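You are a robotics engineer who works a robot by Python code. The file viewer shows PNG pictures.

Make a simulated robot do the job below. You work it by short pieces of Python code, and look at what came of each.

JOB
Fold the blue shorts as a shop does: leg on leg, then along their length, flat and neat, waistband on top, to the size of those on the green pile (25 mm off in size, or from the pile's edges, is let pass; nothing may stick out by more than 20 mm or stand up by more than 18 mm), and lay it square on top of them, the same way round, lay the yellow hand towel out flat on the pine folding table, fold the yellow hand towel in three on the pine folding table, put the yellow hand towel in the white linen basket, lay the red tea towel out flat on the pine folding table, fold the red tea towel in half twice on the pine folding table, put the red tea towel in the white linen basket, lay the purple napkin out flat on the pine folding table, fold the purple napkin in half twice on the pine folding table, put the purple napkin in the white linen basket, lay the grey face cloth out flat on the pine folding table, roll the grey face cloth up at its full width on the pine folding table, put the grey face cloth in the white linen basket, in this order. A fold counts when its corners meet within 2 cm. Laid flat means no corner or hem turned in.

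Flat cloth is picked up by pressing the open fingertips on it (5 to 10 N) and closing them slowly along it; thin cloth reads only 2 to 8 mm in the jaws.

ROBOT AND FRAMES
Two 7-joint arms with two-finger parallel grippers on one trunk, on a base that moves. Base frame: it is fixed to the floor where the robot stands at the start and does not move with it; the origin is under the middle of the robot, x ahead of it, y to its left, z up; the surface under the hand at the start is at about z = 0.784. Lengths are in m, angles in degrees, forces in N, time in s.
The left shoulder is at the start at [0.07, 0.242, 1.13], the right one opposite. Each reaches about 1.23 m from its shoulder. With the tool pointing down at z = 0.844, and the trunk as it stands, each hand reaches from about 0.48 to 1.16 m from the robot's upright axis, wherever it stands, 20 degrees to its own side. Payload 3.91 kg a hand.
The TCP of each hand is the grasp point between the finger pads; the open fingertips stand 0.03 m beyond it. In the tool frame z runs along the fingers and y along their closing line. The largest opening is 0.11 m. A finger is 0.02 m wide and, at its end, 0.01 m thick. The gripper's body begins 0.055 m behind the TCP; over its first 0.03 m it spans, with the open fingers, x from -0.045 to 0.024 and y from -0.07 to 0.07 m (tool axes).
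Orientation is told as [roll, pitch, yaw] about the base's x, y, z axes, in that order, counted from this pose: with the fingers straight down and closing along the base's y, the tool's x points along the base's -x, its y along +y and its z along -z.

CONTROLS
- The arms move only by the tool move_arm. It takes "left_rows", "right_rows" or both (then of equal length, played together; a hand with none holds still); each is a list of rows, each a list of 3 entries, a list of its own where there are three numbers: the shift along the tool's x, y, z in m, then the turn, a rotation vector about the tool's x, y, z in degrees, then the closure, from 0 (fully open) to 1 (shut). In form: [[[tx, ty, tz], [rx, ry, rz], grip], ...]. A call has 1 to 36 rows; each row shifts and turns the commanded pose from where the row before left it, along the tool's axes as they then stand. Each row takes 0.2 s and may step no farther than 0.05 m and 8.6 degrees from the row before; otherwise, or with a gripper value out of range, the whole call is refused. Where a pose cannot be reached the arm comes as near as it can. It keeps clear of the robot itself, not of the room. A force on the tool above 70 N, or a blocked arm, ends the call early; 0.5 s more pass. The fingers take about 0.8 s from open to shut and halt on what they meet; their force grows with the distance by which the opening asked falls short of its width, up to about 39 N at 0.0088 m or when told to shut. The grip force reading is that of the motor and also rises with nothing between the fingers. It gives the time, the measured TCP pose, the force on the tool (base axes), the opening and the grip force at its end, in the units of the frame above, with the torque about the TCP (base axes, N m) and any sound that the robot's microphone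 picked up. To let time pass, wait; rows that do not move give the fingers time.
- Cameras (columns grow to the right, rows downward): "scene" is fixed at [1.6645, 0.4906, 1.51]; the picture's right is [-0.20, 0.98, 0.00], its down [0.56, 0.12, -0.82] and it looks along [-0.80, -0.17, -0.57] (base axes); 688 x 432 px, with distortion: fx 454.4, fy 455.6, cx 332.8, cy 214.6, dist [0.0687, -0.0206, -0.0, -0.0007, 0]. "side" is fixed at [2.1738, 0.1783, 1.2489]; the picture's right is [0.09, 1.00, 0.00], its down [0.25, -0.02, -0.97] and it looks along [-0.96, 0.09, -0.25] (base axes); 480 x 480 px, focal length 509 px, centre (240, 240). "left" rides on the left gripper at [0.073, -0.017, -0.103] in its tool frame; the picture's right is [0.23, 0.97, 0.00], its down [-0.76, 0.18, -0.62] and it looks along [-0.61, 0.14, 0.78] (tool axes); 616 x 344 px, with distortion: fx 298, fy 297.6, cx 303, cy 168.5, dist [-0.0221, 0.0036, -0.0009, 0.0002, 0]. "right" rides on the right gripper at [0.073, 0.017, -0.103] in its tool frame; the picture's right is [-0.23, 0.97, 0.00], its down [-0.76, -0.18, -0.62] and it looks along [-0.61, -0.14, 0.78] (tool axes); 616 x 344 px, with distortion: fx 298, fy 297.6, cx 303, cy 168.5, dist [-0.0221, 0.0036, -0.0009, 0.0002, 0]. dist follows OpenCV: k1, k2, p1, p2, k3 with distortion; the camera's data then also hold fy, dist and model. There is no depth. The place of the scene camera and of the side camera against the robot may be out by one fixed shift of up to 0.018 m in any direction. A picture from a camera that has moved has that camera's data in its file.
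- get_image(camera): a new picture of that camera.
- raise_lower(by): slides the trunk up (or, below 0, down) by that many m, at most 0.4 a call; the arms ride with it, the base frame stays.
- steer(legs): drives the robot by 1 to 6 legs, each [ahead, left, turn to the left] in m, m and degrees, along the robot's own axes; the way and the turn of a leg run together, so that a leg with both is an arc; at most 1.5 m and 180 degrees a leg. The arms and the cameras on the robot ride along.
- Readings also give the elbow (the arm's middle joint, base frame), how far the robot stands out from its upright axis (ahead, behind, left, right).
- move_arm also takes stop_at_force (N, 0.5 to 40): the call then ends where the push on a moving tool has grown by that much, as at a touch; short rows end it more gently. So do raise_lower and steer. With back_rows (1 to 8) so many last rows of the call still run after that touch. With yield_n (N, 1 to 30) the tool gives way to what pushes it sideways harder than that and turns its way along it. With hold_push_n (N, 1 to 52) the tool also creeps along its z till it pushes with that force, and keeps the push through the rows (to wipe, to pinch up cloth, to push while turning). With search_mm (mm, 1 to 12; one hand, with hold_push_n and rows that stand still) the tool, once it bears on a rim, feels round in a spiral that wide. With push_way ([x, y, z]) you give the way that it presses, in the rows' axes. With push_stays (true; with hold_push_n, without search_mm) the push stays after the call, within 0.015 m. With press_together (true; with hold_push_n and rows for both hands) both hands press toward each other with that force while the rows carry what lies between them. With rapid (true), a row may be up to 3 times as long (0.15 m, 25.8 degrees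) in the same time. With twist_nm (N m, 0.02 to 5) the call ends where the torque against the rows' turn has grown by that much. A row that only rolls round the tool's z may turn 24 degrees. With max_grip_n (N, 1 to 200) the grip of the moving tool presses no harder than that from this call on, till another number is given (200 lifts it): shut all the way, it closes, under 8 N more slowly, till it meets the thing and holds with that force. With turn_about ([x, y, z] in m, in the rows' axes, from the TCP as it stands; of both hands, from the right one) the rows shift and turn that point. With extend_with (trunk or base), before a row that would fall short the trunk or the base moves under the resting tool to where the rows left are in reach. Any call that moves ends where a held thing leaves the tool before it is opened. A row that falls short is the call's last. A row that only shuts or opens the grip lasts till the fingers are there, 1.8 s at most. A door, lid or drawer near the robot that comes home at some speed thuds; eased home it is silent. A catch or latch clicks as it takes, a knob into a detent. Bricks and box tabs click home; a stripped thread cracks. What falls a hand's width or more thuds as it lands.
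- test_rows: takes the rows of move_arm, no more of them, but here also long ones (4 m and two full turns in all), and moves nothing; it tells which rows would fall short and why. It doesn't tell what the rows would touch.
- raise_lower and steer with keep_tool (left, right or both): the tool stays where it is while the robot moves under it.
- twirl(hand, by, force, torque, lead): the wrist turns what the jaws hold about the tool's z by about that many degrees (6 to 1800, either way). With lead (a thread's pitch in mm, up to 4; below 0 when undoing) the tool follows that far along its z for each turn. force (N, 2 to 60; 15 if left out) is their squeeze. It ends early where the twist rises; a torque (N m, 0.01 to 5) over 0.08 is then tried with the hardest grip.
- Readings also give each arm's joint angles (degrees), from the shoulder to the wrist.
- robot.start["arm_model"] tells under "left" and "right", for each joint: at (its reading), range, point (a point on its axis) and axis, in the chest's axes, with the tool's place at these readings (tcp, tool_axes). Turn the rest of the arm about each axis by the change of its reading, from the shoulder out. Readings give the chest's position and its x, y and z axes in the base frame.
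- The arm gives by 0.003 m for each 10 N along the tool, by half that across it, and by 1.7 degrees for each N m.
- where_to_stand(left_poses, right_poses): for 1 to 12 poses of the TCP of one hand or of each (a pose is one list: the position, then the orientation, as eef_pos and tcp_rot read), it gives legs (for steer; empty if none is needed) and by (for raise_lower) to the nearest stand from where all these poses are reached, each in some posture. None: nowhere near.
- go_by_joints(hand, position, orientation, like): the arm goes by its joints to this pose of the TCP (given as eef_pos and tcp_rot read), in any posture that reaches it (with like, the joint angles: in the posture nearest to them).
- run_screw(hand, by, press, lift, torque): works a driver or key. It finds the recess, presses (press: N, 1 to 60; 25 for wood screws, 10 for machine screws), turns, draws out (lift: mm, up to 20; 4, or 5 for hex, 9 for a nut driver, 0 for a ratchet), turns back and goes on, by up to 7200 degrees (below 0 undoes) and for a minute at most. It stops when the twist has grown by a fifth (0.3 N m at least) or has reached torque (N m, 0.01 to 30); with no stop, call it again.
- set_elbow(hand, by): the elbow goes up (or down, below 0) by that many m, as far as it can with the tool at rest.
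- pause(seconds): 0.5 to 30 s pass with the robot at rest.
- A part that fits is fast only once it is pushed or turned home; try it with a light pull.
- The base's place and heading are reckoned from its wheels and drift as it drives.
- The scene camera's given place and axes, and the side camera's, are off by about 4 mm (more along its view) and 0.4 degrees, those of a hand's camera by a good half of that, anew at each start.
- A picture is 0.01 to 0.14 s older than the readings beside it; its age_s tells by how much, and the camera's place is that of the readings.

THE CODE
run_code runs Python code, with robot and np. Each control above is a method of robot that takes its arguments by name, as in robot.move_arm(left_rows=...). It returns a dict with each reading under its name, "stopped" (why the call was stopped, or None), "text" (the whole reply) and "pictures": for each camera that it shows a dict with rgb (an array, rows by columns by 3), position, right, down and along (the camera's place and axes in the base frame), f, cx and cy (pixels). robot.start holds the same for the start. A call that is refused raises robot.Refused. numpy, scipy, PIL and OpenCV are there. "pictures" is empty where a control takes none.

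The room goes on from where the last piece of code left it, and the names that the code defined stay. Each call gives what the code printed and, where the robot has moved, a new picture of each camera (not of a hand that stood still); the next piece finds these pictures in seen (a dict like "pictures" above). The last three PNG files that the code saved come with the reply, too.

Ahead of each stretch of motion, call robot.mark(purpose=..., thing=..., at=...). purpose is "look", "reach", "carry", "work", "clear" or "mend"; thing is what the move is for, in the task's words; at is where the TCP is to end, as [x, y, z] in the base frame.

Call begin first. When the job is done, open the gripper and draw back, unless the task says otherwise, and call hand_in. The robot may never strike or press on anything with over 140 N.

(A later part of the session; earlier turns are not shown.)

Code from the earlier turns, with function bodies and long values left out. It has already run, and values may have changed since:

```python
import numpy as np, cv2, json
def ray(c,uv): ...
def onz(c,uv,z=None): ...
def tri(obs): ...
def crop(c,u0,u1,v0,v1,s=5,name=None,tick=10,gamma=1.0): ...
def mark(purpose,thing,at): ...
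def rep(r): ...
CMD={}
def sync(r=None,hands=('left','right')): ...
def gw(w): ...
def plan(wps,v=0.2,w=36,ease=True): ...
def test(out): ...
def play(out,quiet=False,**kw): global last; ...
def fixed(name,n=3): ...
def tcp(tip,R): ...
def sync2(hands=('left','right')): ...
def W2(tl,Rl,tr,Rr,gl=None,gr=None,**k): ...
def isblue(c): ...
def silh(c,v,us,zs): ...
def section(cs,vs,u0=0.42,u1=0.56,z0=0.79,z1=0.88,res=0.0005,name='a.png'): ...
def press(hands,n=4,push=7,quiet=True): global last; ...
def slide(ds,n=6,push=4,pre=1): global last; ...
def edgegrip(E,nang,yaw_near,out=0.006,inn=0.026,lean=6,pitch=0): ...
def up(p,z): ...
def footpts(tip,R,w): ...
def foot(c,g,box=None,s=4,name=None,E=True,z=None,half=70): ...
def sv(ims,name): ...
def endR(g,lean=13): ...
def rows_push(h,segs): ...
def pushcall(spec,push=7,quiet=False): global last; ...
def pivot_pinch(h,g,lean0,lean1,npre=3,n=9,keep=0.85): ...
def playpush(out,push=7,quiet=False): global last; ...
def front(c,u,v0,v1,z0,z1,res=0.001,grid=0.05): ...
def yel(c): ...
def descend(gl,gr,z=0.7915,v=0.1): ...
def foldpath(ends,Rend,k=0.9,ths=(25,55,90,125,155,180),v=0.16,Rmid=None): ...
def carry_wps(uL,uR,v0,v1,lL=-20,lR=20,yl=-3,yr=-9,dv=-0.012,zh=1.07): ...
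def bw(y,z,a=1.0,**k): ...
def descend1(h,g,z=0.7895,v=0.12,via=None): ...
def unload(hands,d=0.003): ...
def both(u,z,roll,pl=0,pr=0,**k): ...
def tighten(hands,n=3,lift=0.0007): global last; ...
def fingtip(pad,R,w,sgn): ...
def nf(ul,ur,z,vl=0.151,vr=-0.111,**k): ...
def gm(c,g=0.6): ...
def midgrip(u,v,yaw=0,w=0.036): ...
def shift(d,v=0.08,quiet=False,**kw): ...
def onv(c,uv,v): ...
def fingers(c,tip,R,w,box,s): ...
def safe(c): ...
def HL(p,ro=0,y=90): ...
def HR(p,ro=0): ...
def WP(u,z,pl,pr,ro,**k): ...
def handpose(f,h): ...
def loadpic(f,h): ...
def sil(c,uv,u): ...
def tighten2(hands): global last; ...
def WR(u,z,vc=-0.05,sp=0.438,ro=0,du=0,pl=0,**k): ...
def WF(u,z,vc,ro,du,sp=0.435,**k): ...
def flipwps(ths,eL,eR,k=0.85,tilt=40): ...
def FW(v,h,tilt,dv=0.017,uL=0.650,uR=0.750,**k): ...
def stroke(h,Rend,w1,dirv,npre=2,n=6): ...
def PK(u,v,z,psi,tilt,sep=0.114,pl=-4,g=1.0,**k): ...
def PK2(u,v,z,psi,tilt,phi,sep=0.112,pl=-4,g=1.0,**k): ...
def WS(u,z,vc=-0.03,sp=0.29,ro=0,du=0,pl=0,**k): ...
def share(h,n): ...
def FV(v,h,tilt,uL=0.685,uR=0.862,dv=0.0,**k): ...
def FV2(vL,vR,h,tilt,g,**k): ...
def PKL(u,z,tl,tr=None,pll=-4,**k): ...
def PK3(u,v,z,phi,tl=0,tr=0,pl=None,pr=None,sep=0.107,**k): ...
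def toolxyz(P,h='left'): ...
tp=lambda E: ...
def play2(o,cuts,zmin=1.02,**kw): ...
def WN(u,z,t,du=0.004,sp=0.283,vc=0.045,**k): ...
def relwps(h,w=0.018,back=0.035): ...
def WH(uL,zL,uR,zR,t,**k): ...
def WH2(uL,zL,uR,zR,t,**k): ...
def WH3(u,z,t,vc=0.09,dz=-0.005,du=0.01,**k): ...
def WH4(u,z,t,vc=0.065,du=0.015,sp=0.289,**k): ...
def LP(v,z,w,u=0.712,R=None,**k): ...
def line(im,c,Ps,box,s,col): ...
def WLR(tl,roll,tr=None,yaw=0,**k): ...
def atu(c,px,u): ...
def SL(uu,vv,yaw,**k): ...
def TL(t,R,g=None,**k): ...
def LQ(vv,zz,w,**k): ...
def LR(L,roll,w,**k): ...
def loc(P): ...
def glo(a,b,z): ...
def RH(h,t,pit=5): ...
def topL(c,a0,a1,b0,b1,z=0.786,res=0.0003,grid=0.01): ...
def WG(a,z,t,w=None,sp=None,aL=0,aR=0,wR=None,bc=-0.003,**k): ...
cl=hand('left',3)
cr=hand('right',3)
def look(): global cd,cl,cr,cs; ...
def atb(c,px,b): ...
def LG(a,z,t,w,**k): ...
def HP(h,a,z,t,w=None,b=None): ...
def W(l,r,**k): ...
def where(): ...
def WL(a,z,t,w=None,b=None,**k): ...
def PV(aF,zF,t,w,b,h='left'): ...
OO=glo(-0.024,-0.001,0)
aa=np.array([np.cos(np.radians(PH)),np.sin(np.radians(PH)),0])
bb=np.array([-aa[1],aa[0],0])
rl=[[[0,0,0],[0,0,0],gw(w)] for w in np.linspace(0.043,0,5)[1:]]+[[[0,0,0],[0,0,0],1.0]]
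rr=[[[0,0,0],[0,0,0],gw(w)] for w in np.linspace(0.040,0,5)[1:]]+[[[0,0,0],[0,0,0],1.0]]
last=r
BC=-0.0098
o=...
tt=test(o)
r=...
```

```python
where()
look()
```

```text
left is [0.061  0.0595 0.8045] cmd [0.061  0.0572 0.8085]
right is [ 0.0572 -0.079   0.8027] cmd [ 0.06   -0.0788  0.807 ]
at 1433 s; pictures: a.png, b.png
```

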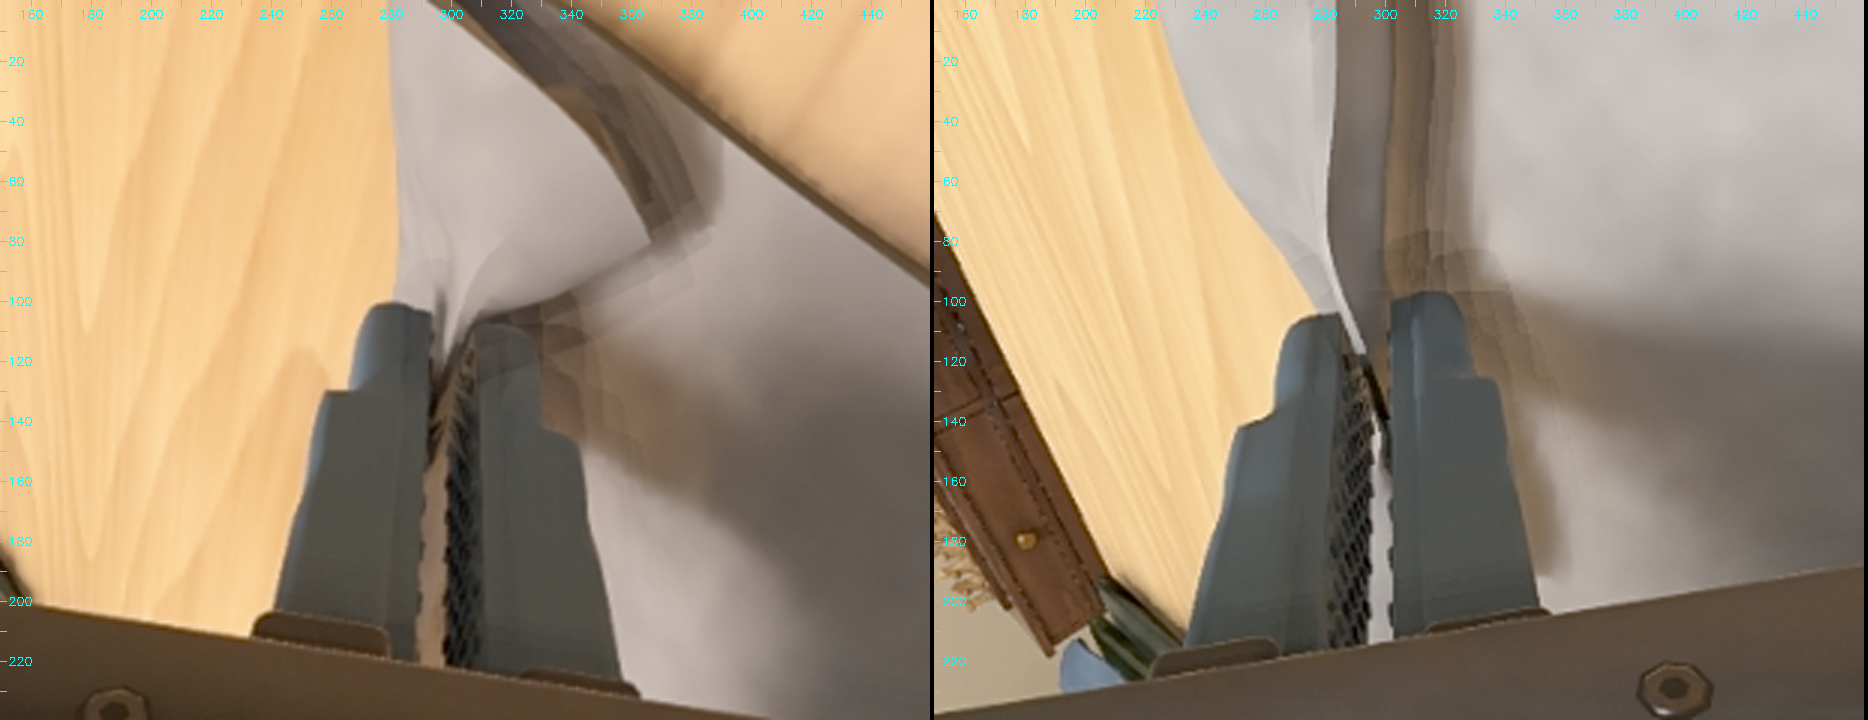

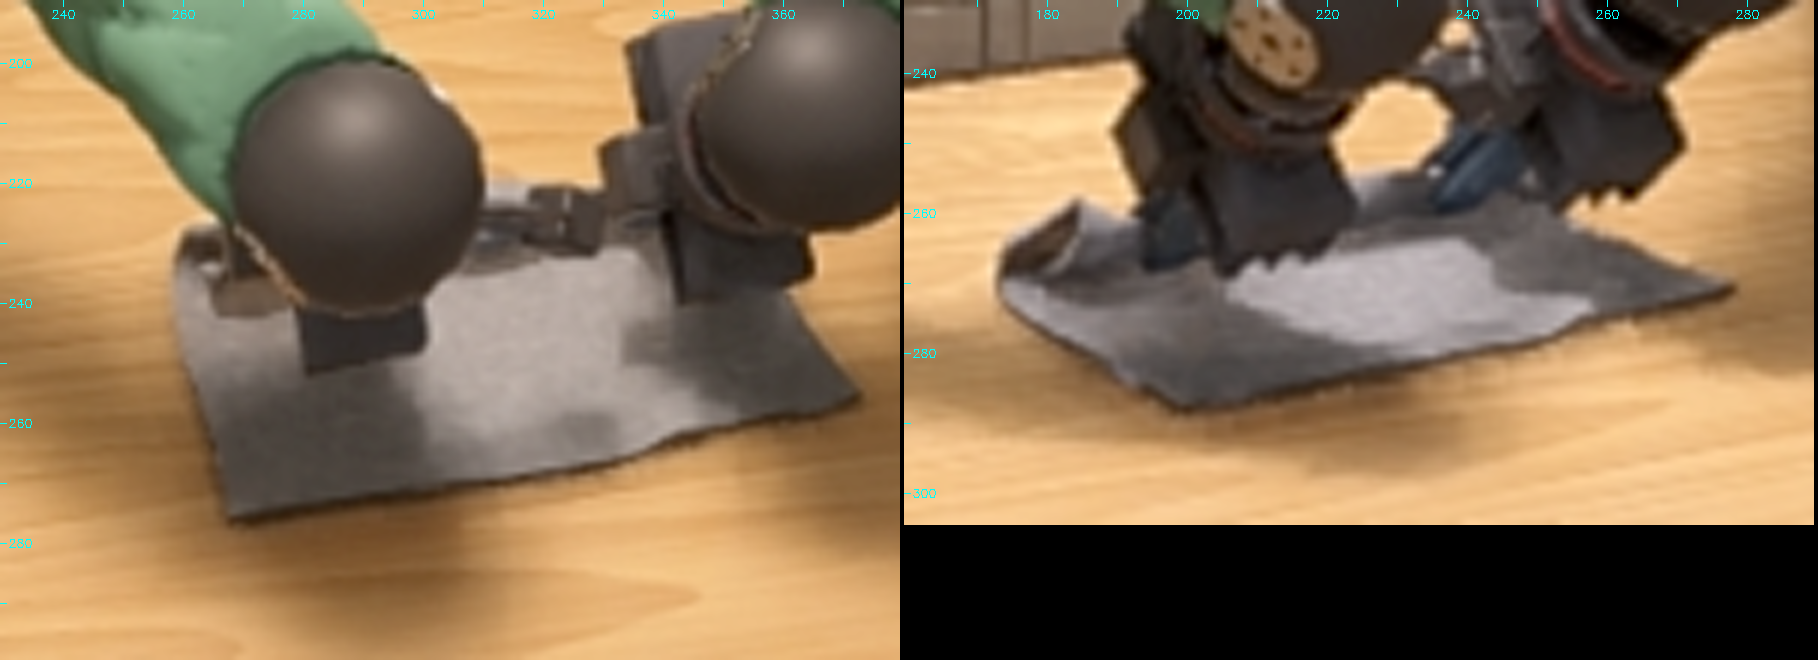

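```python
sv([crop(cl,0,616,0,344,2,gamma=0.6)],'a.png'); sv([crop(cr,0,616,0,344,2,gamma=0.6)],'b.png')
for c,px in ((cl,(365,80)),(cl,(295,0)),(cl,(280,0)),(cl,(283,90)),(cr,(230,0)),(cr,(283,0)),(cr,(302,0))):
    print(px,[loc(onz(c,px,z)).round(3) if True else 0 for z in (0.79,0.80,0.81)])
```

```text
(365, 80) [array([0.081, 0.091, 0.79 ]), array([0.087, 0.096, 0.8  ]), array([0.093, 0.1  , 0.81 ])]
(295, 0) [array([0.027, 0.105, 0.79 ]), array([0.038, 0.108, 0.8  ]), array([0.049, 0.112, 0.81 ])]
(280, 0) [array([0.016, 0.101, 0.79 ]), array([0.028, 0.105, 0.8  ]), array([0.04 , 0.109, 0.81 ])]
(283, 90) [array([0.032, 0.058, 0.79 ]), array([0.042, 0.066, 0.8  ]), array([0.053, 0.074, 0.81 ])]
(230, 0) [array([ 0.003, -0.024,  0.79 ]), array([ 0.021, -0.023,  0.8  ]), array([ 0.04 , -0.022,  0.81 ])]
(283, 0) [array([ 0.05 , -0.028,  0.79 ]), array([ 0.063, -0.027,  0.8  ]), array([ 0.077, -0.026,  0.81 ])]
(302, 0) [array([ 0.063, -0.029,  0.79 ]), array([ 0.075, -0.028,  0.8  ]), array([ 0.087, -0.026,  0.81 ])]
at 1433 s; pictures: a.png, b.png
```

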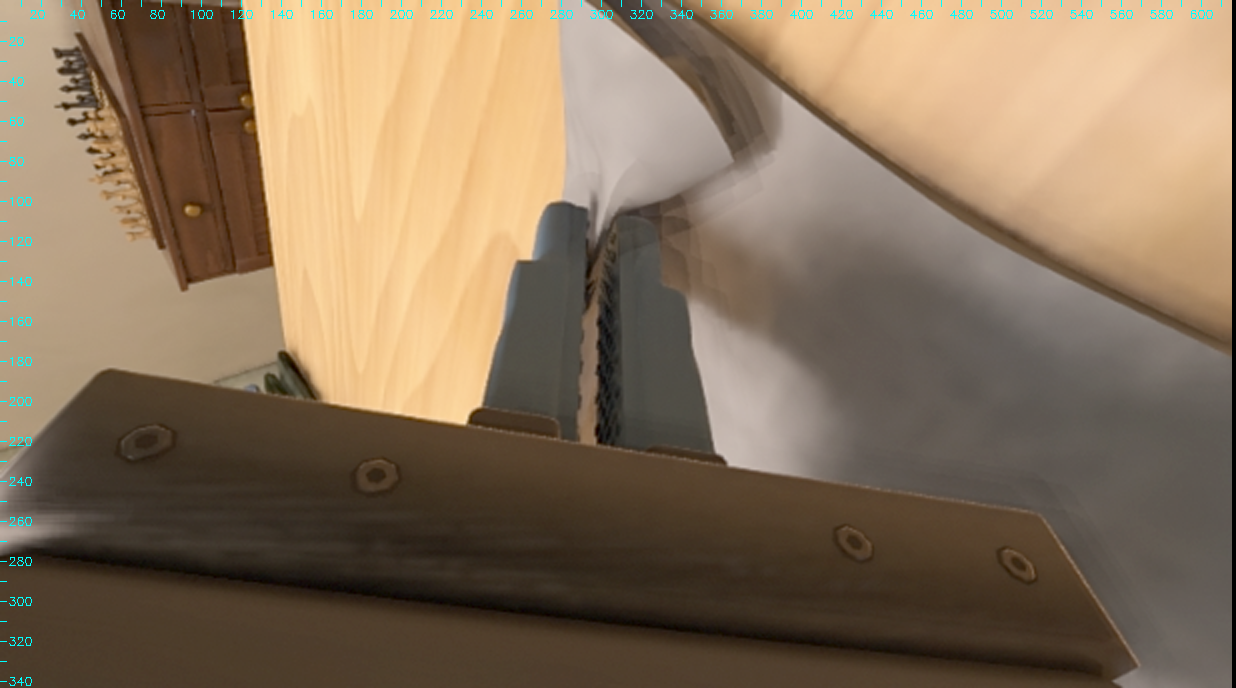

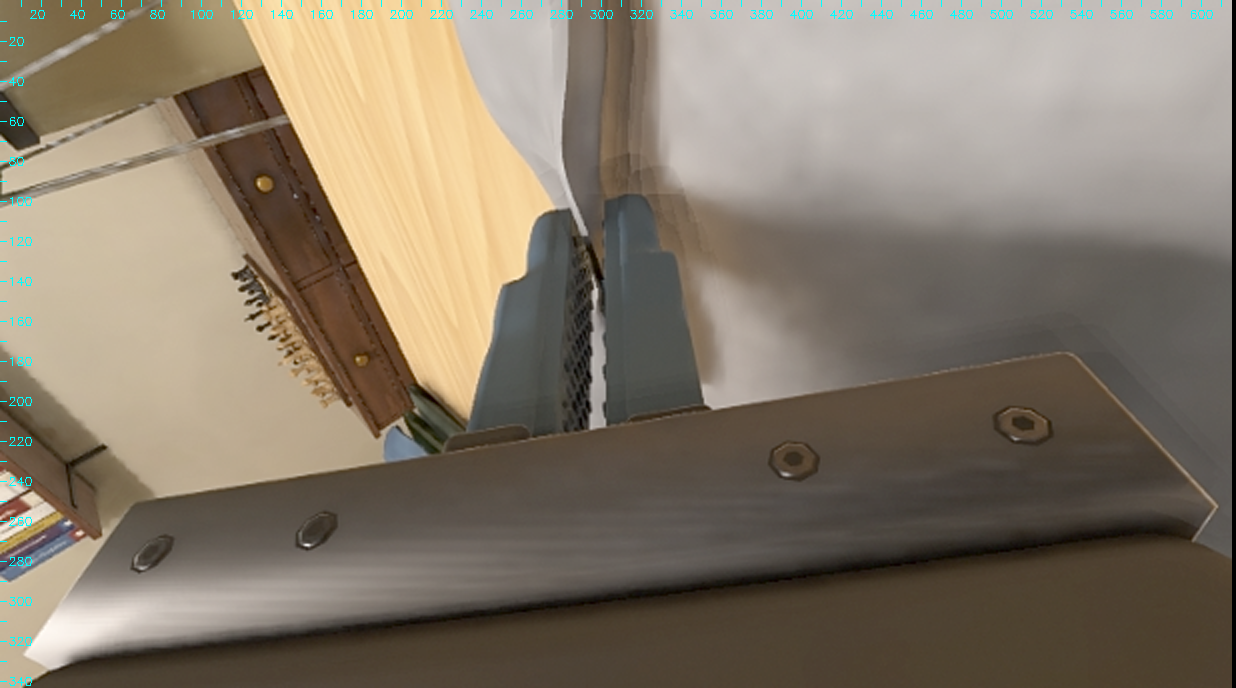

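```python
cs=fixed('scene',8); cd=fixed('side',8)
sv([crop(cs,250,290,215,260,20,gamma=0.7,tick=5),crop(cd,165,205,250,295,20,gamma=0.7,tick=5)],'a.png')
for px in ((267,276),(372,256)): print(px,loc(onz(cs,px,0.787)).round(3))
for px in ((199,287.5),(278,270.5)): print(px,loc(onz(cd,px,0.787)).round(3))
am=robot.start['arm_model']
for h in am:
    j=am[h]
    print(h, j if not isinstance(j,dict) else {k:(v if k!='joints' else [(q['at'],q['range']) for q in v]) for k,v in j.items()})
print({k:np.round(v,0) for k,v in last.items() if 'joint' in k})
```

```text
(267, 276) [ 0.196 -0.149  0.787]
(372, 256) [0.201 0.108 0.787]
(199, 287.5) [ 0.197 -0.147  0.787]
(278, 270.5) [0.201 0.108 0.787]
left {'at': [48.55, 75.89, -25.52, 109.8, 89.03, -115.82, 28.29], 'range': [[-66.0, 170.0], [-23.0, 147.0], [-147.0, 147.0], [2.0, 144.0], [-164.0, 164.0], [-115.0, 115.0], [-172.0, 172.0]], 'point': [[0.0769, 0.1532, -0.0015], [0.0769, 0.2399, -0.0013], [0.1064, 0.3973, -0.0273], [0.2091, 0.7606, -0.0733], [0.3544, 0.7247, -0.0061], [0.6251, 0.5793, 0.1382], [0.6244, 0.5795, 0.0832]], 'axis': [[0.0, -1.0, -0.0023], [0.6666, -0.0017, 0.7454], [-0.1818, -0.9702, 0.1603], [0.3652, -0.2179, -0.9051], [-0.7974, 0.4284, -0.4249], [-0.4741, -0.8805, 0.002], [0.0114, -0.0039, 0.9999]], 'slides': [False, False, False, False, False, False, False], 'tcp': [0.6229, 0.58, -0.0518], 'tool_axes': [[-0.9999, 0.0002, 0.0114], [0.0003, 1.0, 0.0039], [-0.0114, 0.0039, -0.9999]]}
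right {'at': [76.28, 36.28, -59.98, 118.2, -89.43, 114.3, -100.81], 'range': [[-66.0, 170.0], [-23.0, 147.0], [-147.0, 147.0], [2.0, 144.0], [-164.0, 164.0], [-115.0, 115.0], [-172.0, 172.0]], 'point': [[0.0769, -0.1585, -0.0022], [0.0769, -0.2451, -0.0024], [0.2038, -0.3411, -0.0344], [0.5228, -0.539, -0.0957], [0.5873, -0.4034, -0.0298], [0.6469, -0.1, 0.1102], [0.6463, -0.0998, 0.0552]], 'axis': [[0.0, -1.0, -0.0023], [-0.2431, 0.0023, -0.97], [0.7819, -0.5913, -0.1974], [-0.0767, -0.4055, 0.9109], [0.1757, 0.8938, 0.4127], [-0.9822, 0.1876, 0.0117], [-0.0113, 0.0035, -0.9999]], 'slides': [False, False, False, False, False, False, False], 'tcp': [0.6448, -0.0993, -0.0798], 'tool_axes': [[-0.9999, 0.0001, 0.0113], [0.0001, 1.0, 0.0035], [-0.0113, 0.0035, -0.9999]]}
{'left_joint angles': array([  71.,   19.,  -98.,   55.,  119., -101.,  -47.]), 'right_joint angles': array([  76.,    9., -110.,   46.,  -58.,  104.,  -59.]), "left joints allow a turn about the tool's z of": array([ 130., -230.]), "right joints allow a turn about the tool's z of": array([ 240., -110.])}
at 1433 s; pictures: a.png
```

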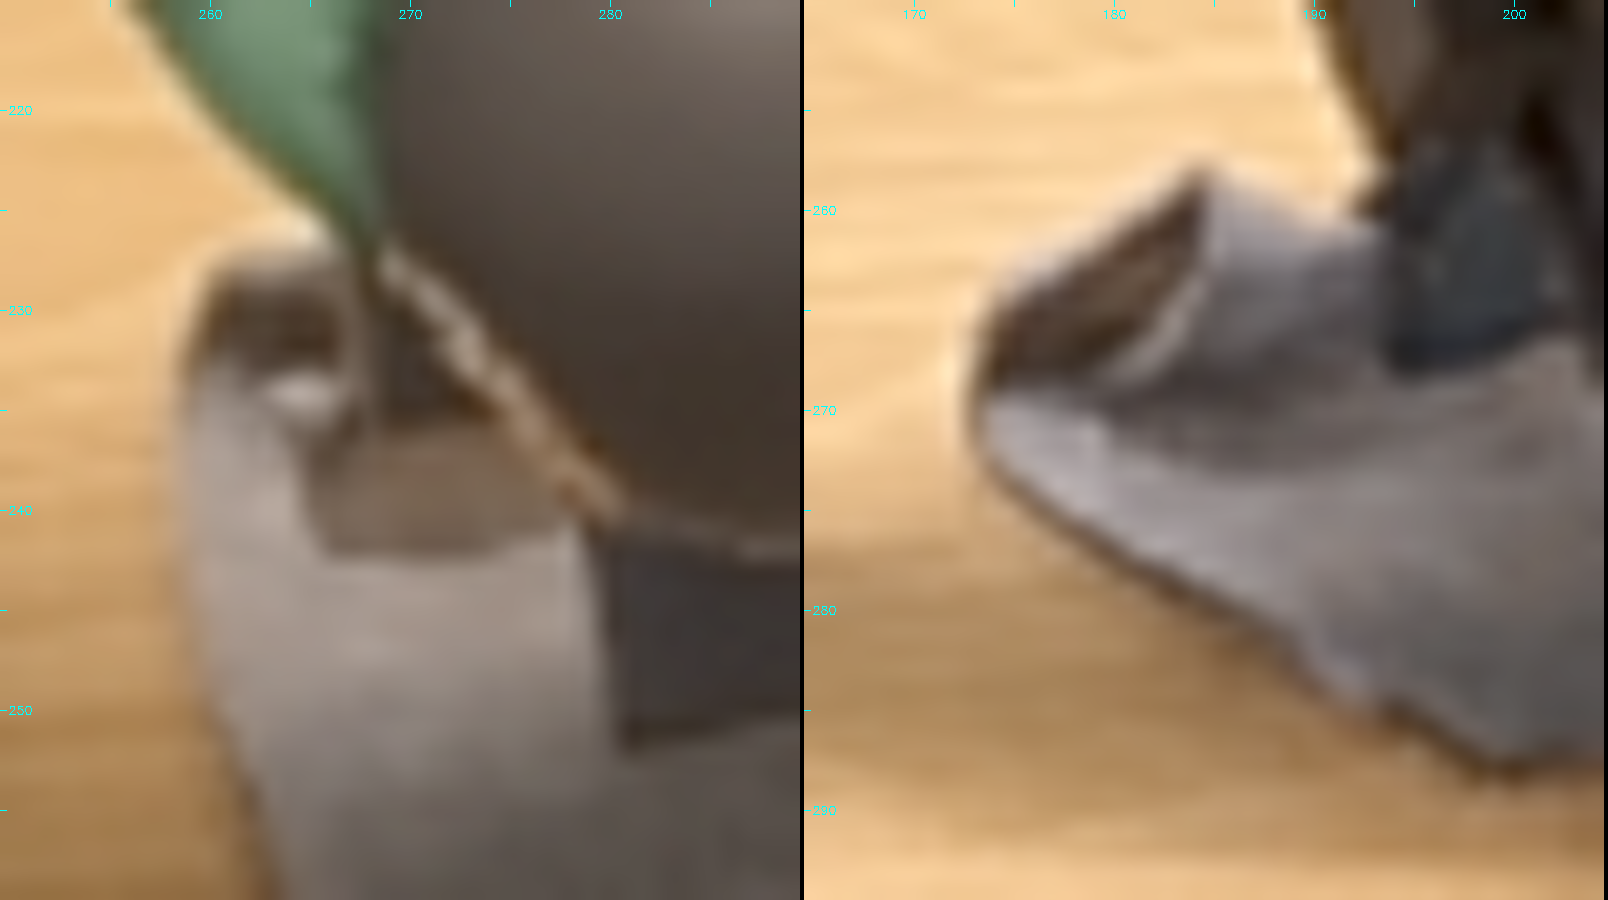

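```python
for n_,a_,b_ in (('peak',(266.5,227.5),(184.3,258)),('hemcorner',(262.5,234),(179.5,269)),('front',(266.5,233),(183,265.5)),('fold',(260.3,228.5),(174,265.5))):
    P,e=tri([(cs,a_),(cd,b_)]); print(n_,loc(P).round(3),e)
print(loc(cs['position']),loc(cd['position']))
```

```text
peak [ 0.072 -0.123  0.831] [[0.3, 0.3], [-0.3, -0.2]]
hemcorner [ 0.052 -0.131  0.797] [[0.9, 0.9], [-0.9, -0.7]]
front [ 0.062 -0.123  0.807] [[0.4, 0.3], [-0.4, -0.3]]
fold [ 0.028 -0.133  0.8  ] [[0.2, 0.2], [-0.2, -0.2]]
[ 0.9838493  -0.23635888  1.50299321] [ 1.27882456 -0.75428679  1.24137052]
at 1433 s; pictures: none, as the robot has not moved
```

```python
mark('work','grey face cloth',glo(0.045,BC,0.83))
o=plan([W((0.056,0.816,-50),(0.054,0.815,-50)),W((0.042,0.824,-55),(0.042,0.822,-55))],v=0.04,w=15)
s=test(o); print(s[:200])
if s.startswith('every'): play(o)
where(); look()
```

```text
every row is in reach
t 1434.8 stopped: None
L [0.7746 0.0197 0.8418] ypr [-79.8  -2.2 -55. ] F [-0.2 -1.2 -0.1] w 0.0055 g 29.1 q [71, 20, -97, 56, 123, -106, -44] elb [0.54 0.31 1.13]
R [ 0.791  -0.1213  0.8389] ypr [-86.4   2.1 -55.2] F [0.8 0.6 0.2] w 0.006 g 10.0 q [75, 9, -109, 46, -54, 111, -58] elb [ 0.57 -0.37  1.16]
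chest [-0.019 -0.077  1.309]
  > left joints allow a turn about the tool's z of: [130.0, -230.0]
  > right joints allow a turn about the tool's z of: [240.0, -110.0]
  > stops so far: 2
  ! off left [ 0.0015  0.0009 -0.0039] 0.1
  ! off right [-0.0012 -0.0013 -0.0043] 0.3
left is [0.04   0.0592 0.8244] cmd [0.041  0.0572 0.8285]
right is [ 0.0415 -0.0807  0.8219] cmd [ 0.043  -0.0788  0.826 ]
at 1435 s; pictures: scene, right, left, side, a.png, b.png
```

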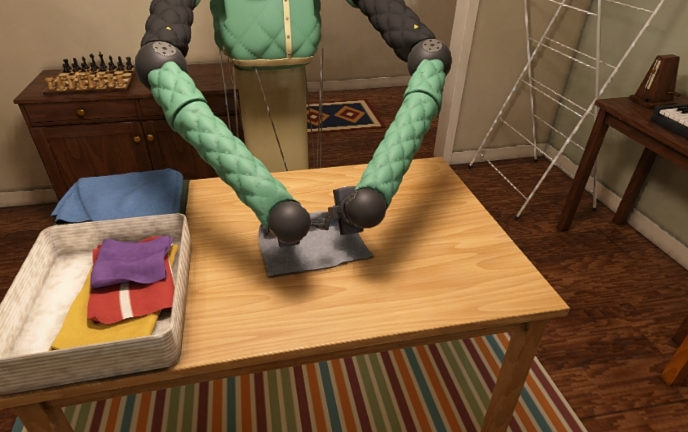

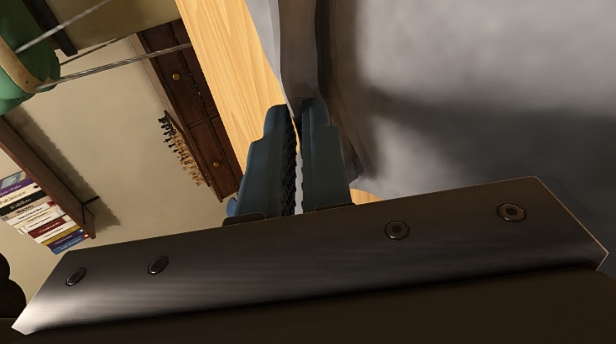

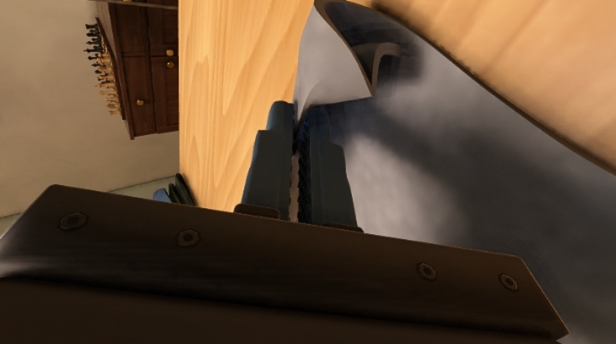

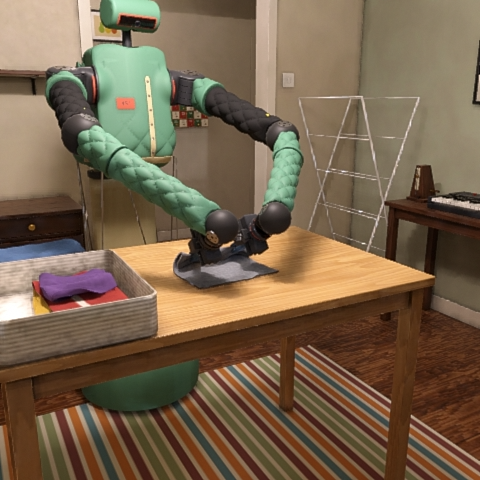

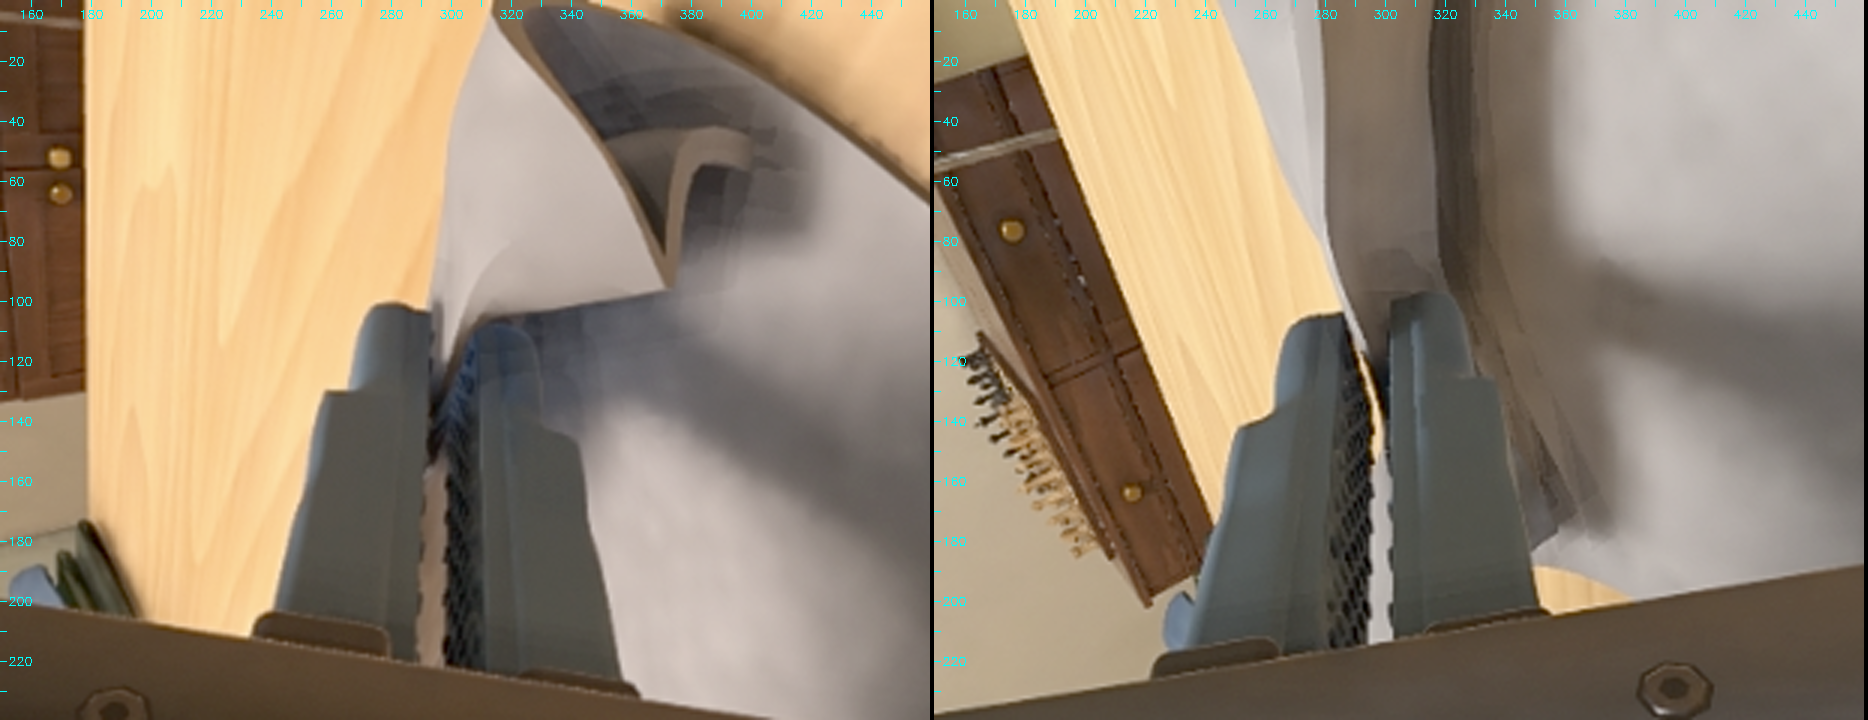

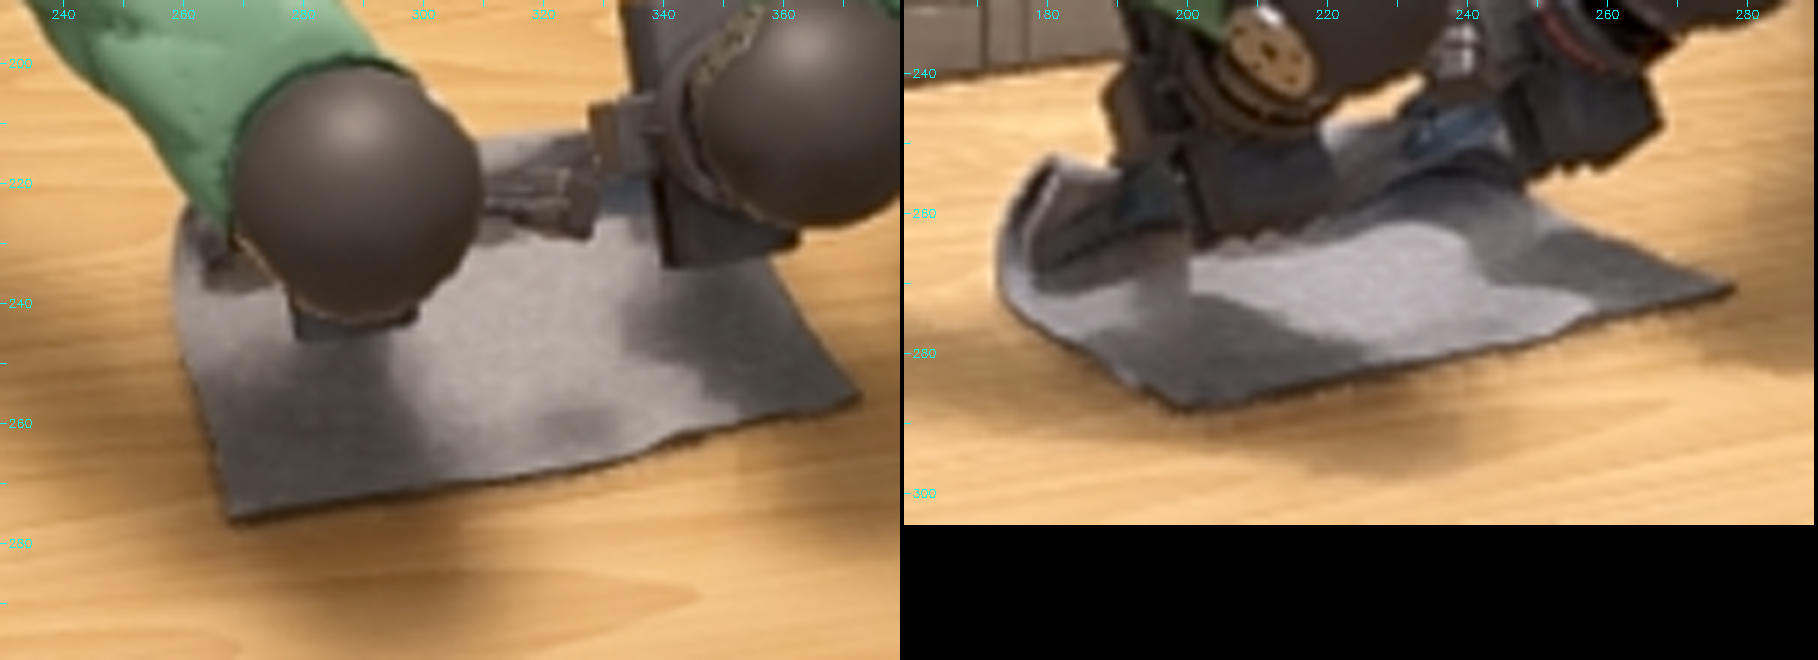

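```python
def onb(c,px,b):
    D=ray(c,[px])[0]; p=c['position']; t=(b-(p-OO)@bb)/(D@bb); return loc(p+D*t)
for n_,px in (('peak',(372,96)),('mid',(375,70)),('bend',(380,50)),('corner',(400,50)),('back',(350,50)),('fold',(316,3))):
    print(n_,[onb(cl,px,b).round(3) for b in (0.095,0.105,0.112)])
sv([crop(cl,300,430,0,120,7,gamma=0.6),crop(cd,165,205,245,285,21,gamma=0.7,tick=5)],'a.png')
for px in ((280,0),(315,0),(318,80)): print(px,[loc(onz(cr,px,z)).round(3) for z in (0.792,0.80,0.83)])
```

```text
peak [array([0.075, 0.095, 0.823]), array([0.088, 0.105, 0.841]), array([0.097, 0.112, 0.854])]
mid [array([0.058, 0.095, 0.804]), array([0.074, 0.105, 0.826]), array([0.086, 0.112, 0.841])]
bend [array([0.04 , 0.095, 0.782]), array([0.06 , 0.105, 0.809]), array([0.074, 0.112, 0.828])]
corner [array([0.04 , 0.095, 0.767]), array([0.06 , 0.105, 0.797]), array([0.075, 0.112, 0.818])]
back [array([0.039, 0.095, 0.802]), array([0.059, 0.105, 0.825]), array([0.074, 0.112, 0.84 ])]
fold [array([-0.026,  0.095,  0.776]), array([0.008, 0.105, 0.804]), array([0.032, 0.112, 0.823])]
(280, 0) [array([-0.002, -0.032,  0.792]), array([ 0.013, -0.031,  0.8  ]), array([ 0.066, -0.027,  0.83 ])]
(315, 0) [array([ 0.032, -0.034,  0.792]), array([ 0.043, -0.033,  0.8  ]), array([ 0.086, -0.028,  0.83 ])]
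(318, 80) [array([ 0.02 , -0.076,  0.792]), array([ 0.032, -0.071,  0.8  ]), array([ 0.079, -0.053,  0.83 ])]
at 1435 s; pictures: a.png
```

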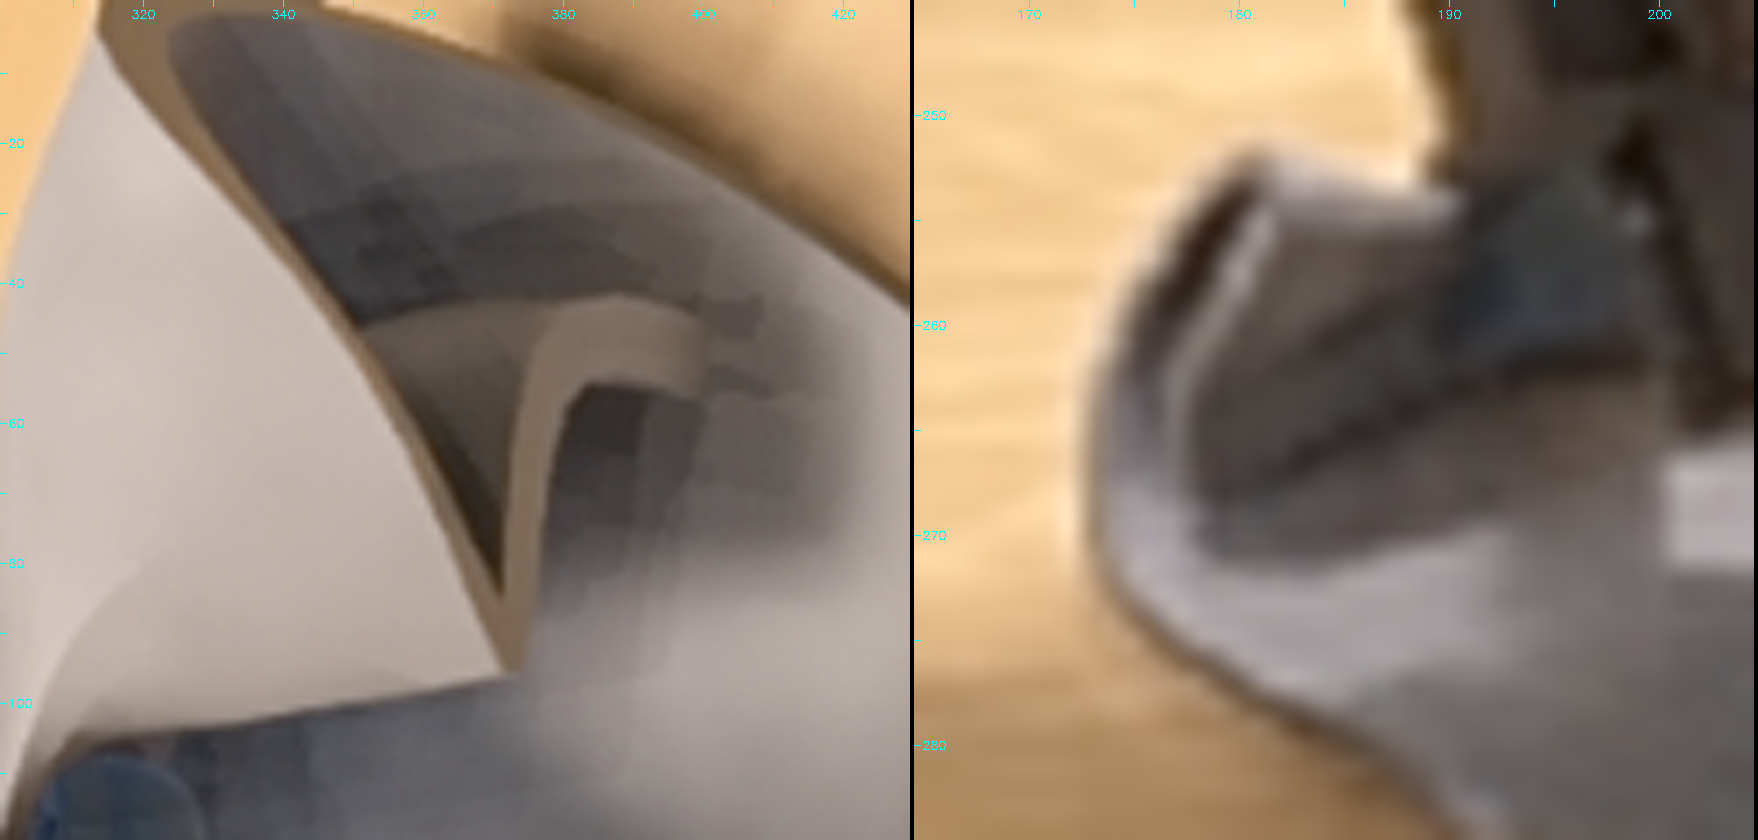

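```python
mark('work','grey face cloth',glo(0.06,BC,0.802))
o=plan([W((0.052,0.818,-54),(0.053,0.816,-54)),W((0.061,0.809,-53),(0.063,0.808,-53)),W((0.060,0.801,-52),(0.063,0.800,-52))],v=0.03,w=15)
s=test(o); print(s[:200])
if s.startswith('every'): play(o,quiet=True)
where(); look()
```

```text
every row is in reach
  ! off left [ 0.0015  0.0005 -0.0055] 0.4
  ! off right [-0.0016 -0.0031 -0.0043] 0.5
left is [0.0586 0.0602 0.8011] cmd [0.059  0.0572 0.8055]
right is [ 0.0621 -0.0802  0.7994] cmd [ 0.064  -0.0788  0.804 ]
at 1437 s; pictures: scene, right, left, side, a.png, b.png
```

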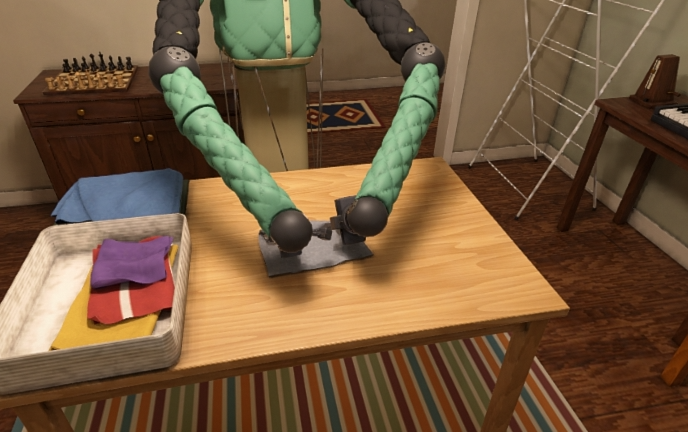

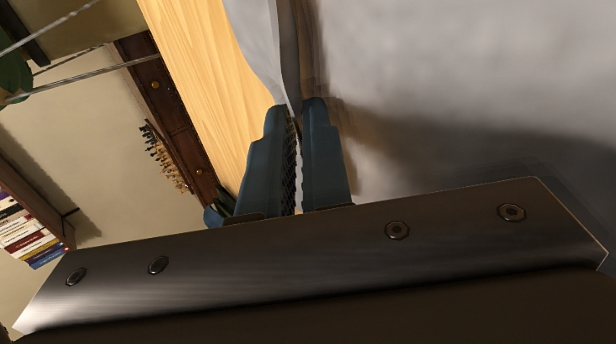

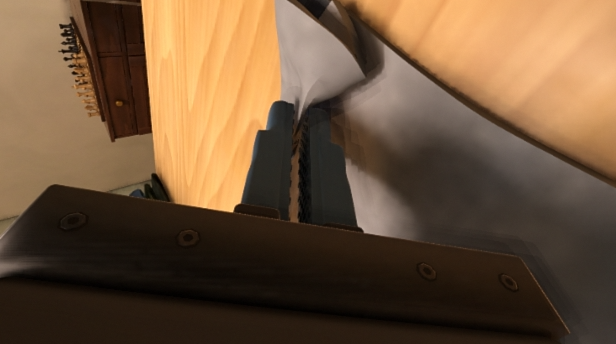

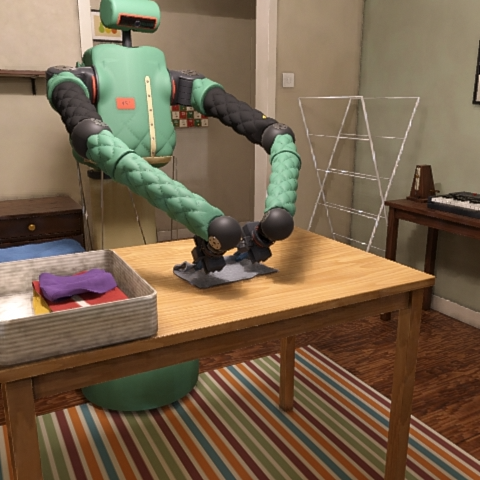

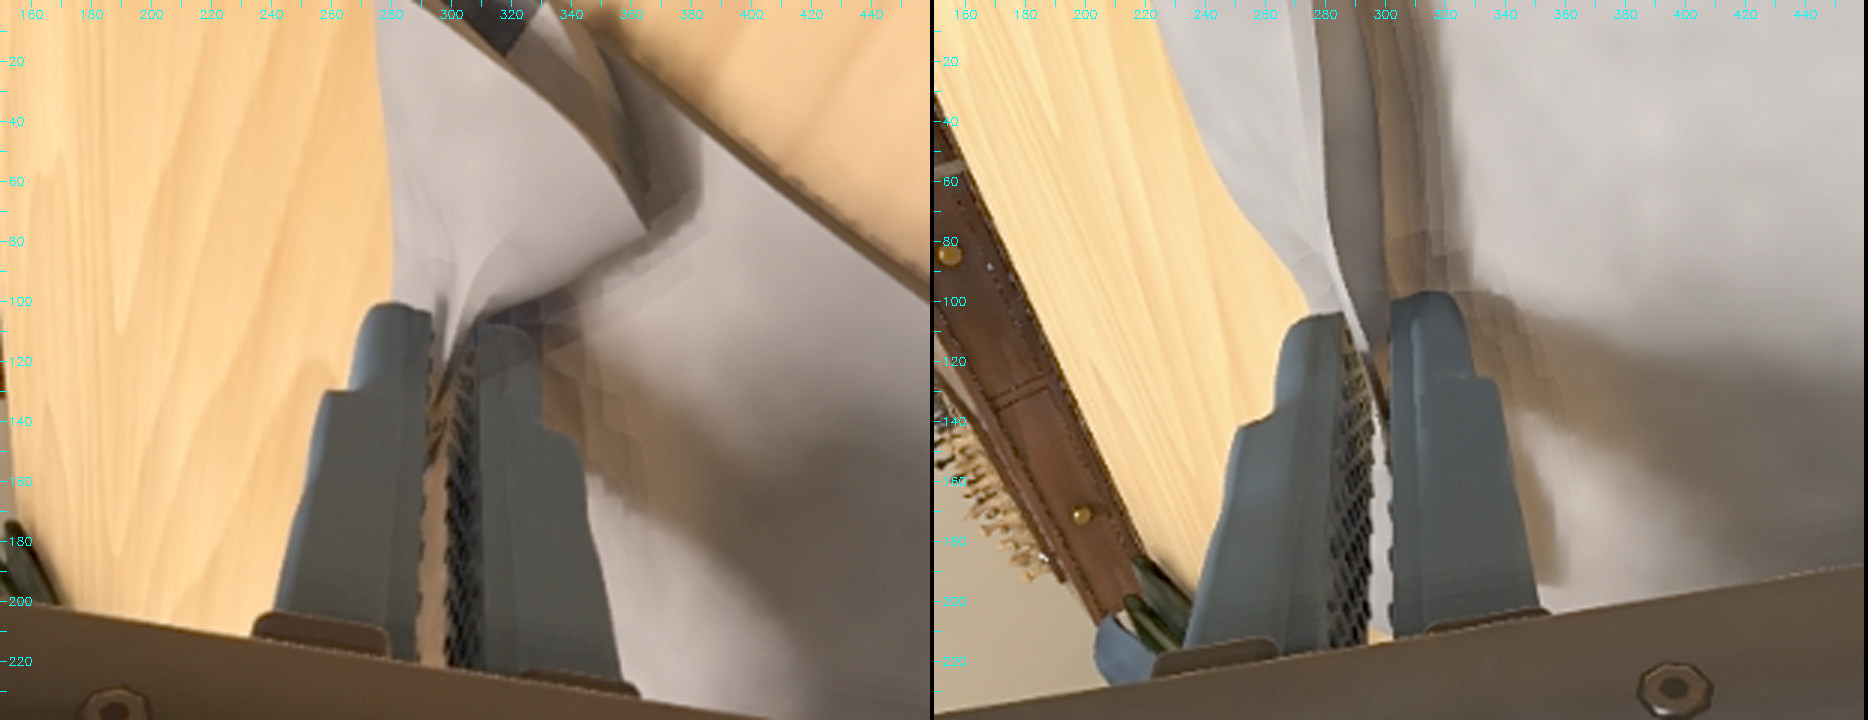

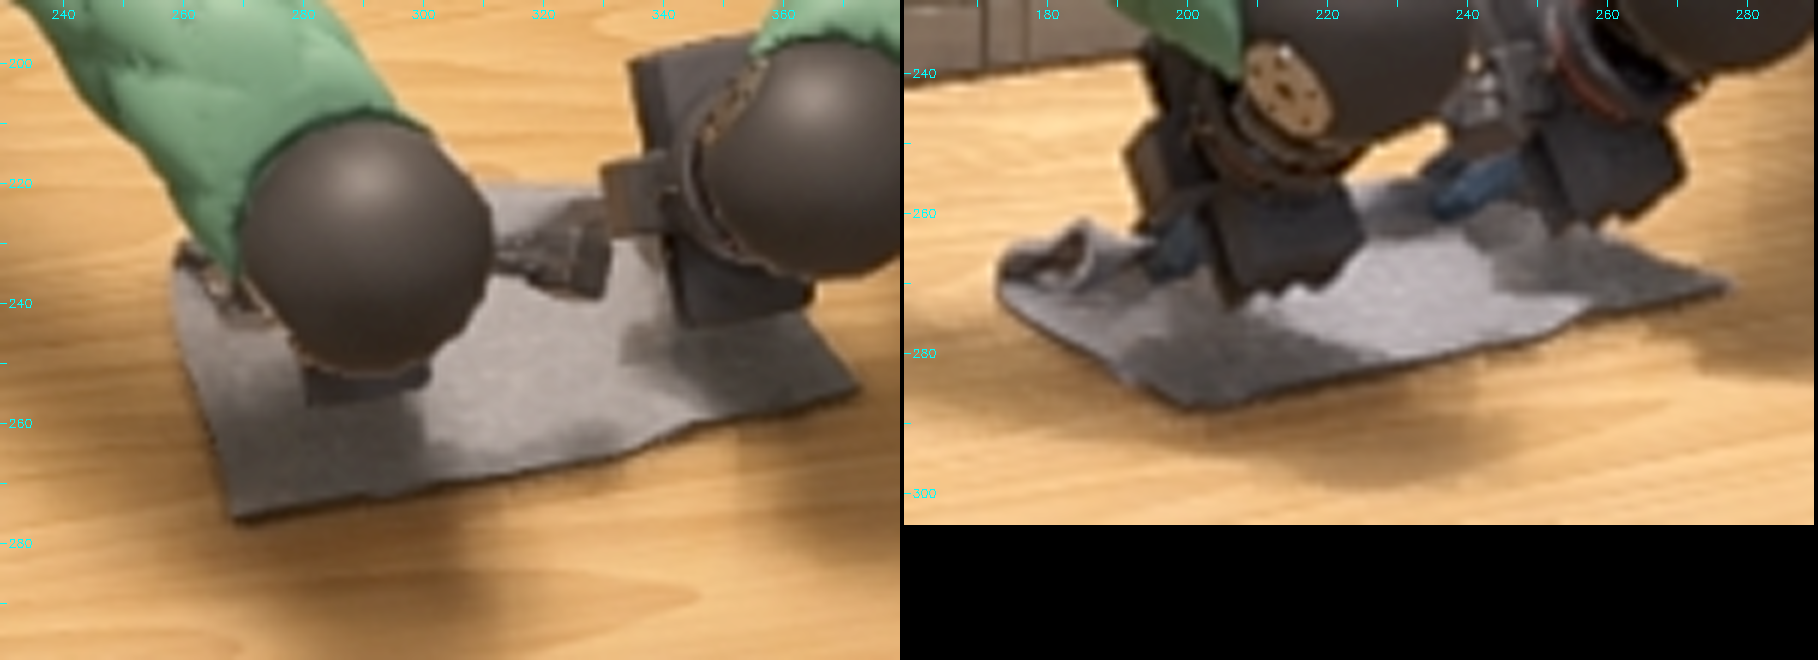

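```python
mark('clear','grey face cloth',glo(0.07,BC,0.855))
o=plan([W((0.0545,0.8065,-52,0.020),(0.0575,0.8055,-52,0.020),n=4),
        W((0.0545,0.8065,-52,0.020),(0.0575,0.8055,-52,0.020),n=1),
        W((0.075,0.809,-52,0.022),(0.078,0.808,-52,0.022),v=0.04),
        W((0.095,0.822,-48,0.026),(0.097,0.821,-48,0.026),v=0.06),
        W((0.092,0.850,-32,0.036),(0.093,0.850,-32,0.036)),
        W((0.065,0.862,-12,0.040),(0.065,0.862,-12,0.040))],v=0.08,w=30)
s=test(o); print(s[:200])
if s.startswith('every'): play(o,quiet=True)
where(); look()
```

```text
every row is in reach
  ! off left [ 0.0002  0.0019 -0.0044] 0.4
  ! off right [-0.0001 -0.0019 -0.0039] 0.7
left is [0.0623 0.0581 0.8623] cmd [0.064  0.0572 0.8665]
right is [ 0.0658 -0.0809  0.8607] cmd [ 0.066  -0.0788  0.866 ]
at 1441 s; pictures: scene, right, left, side, a.png, b.png
```

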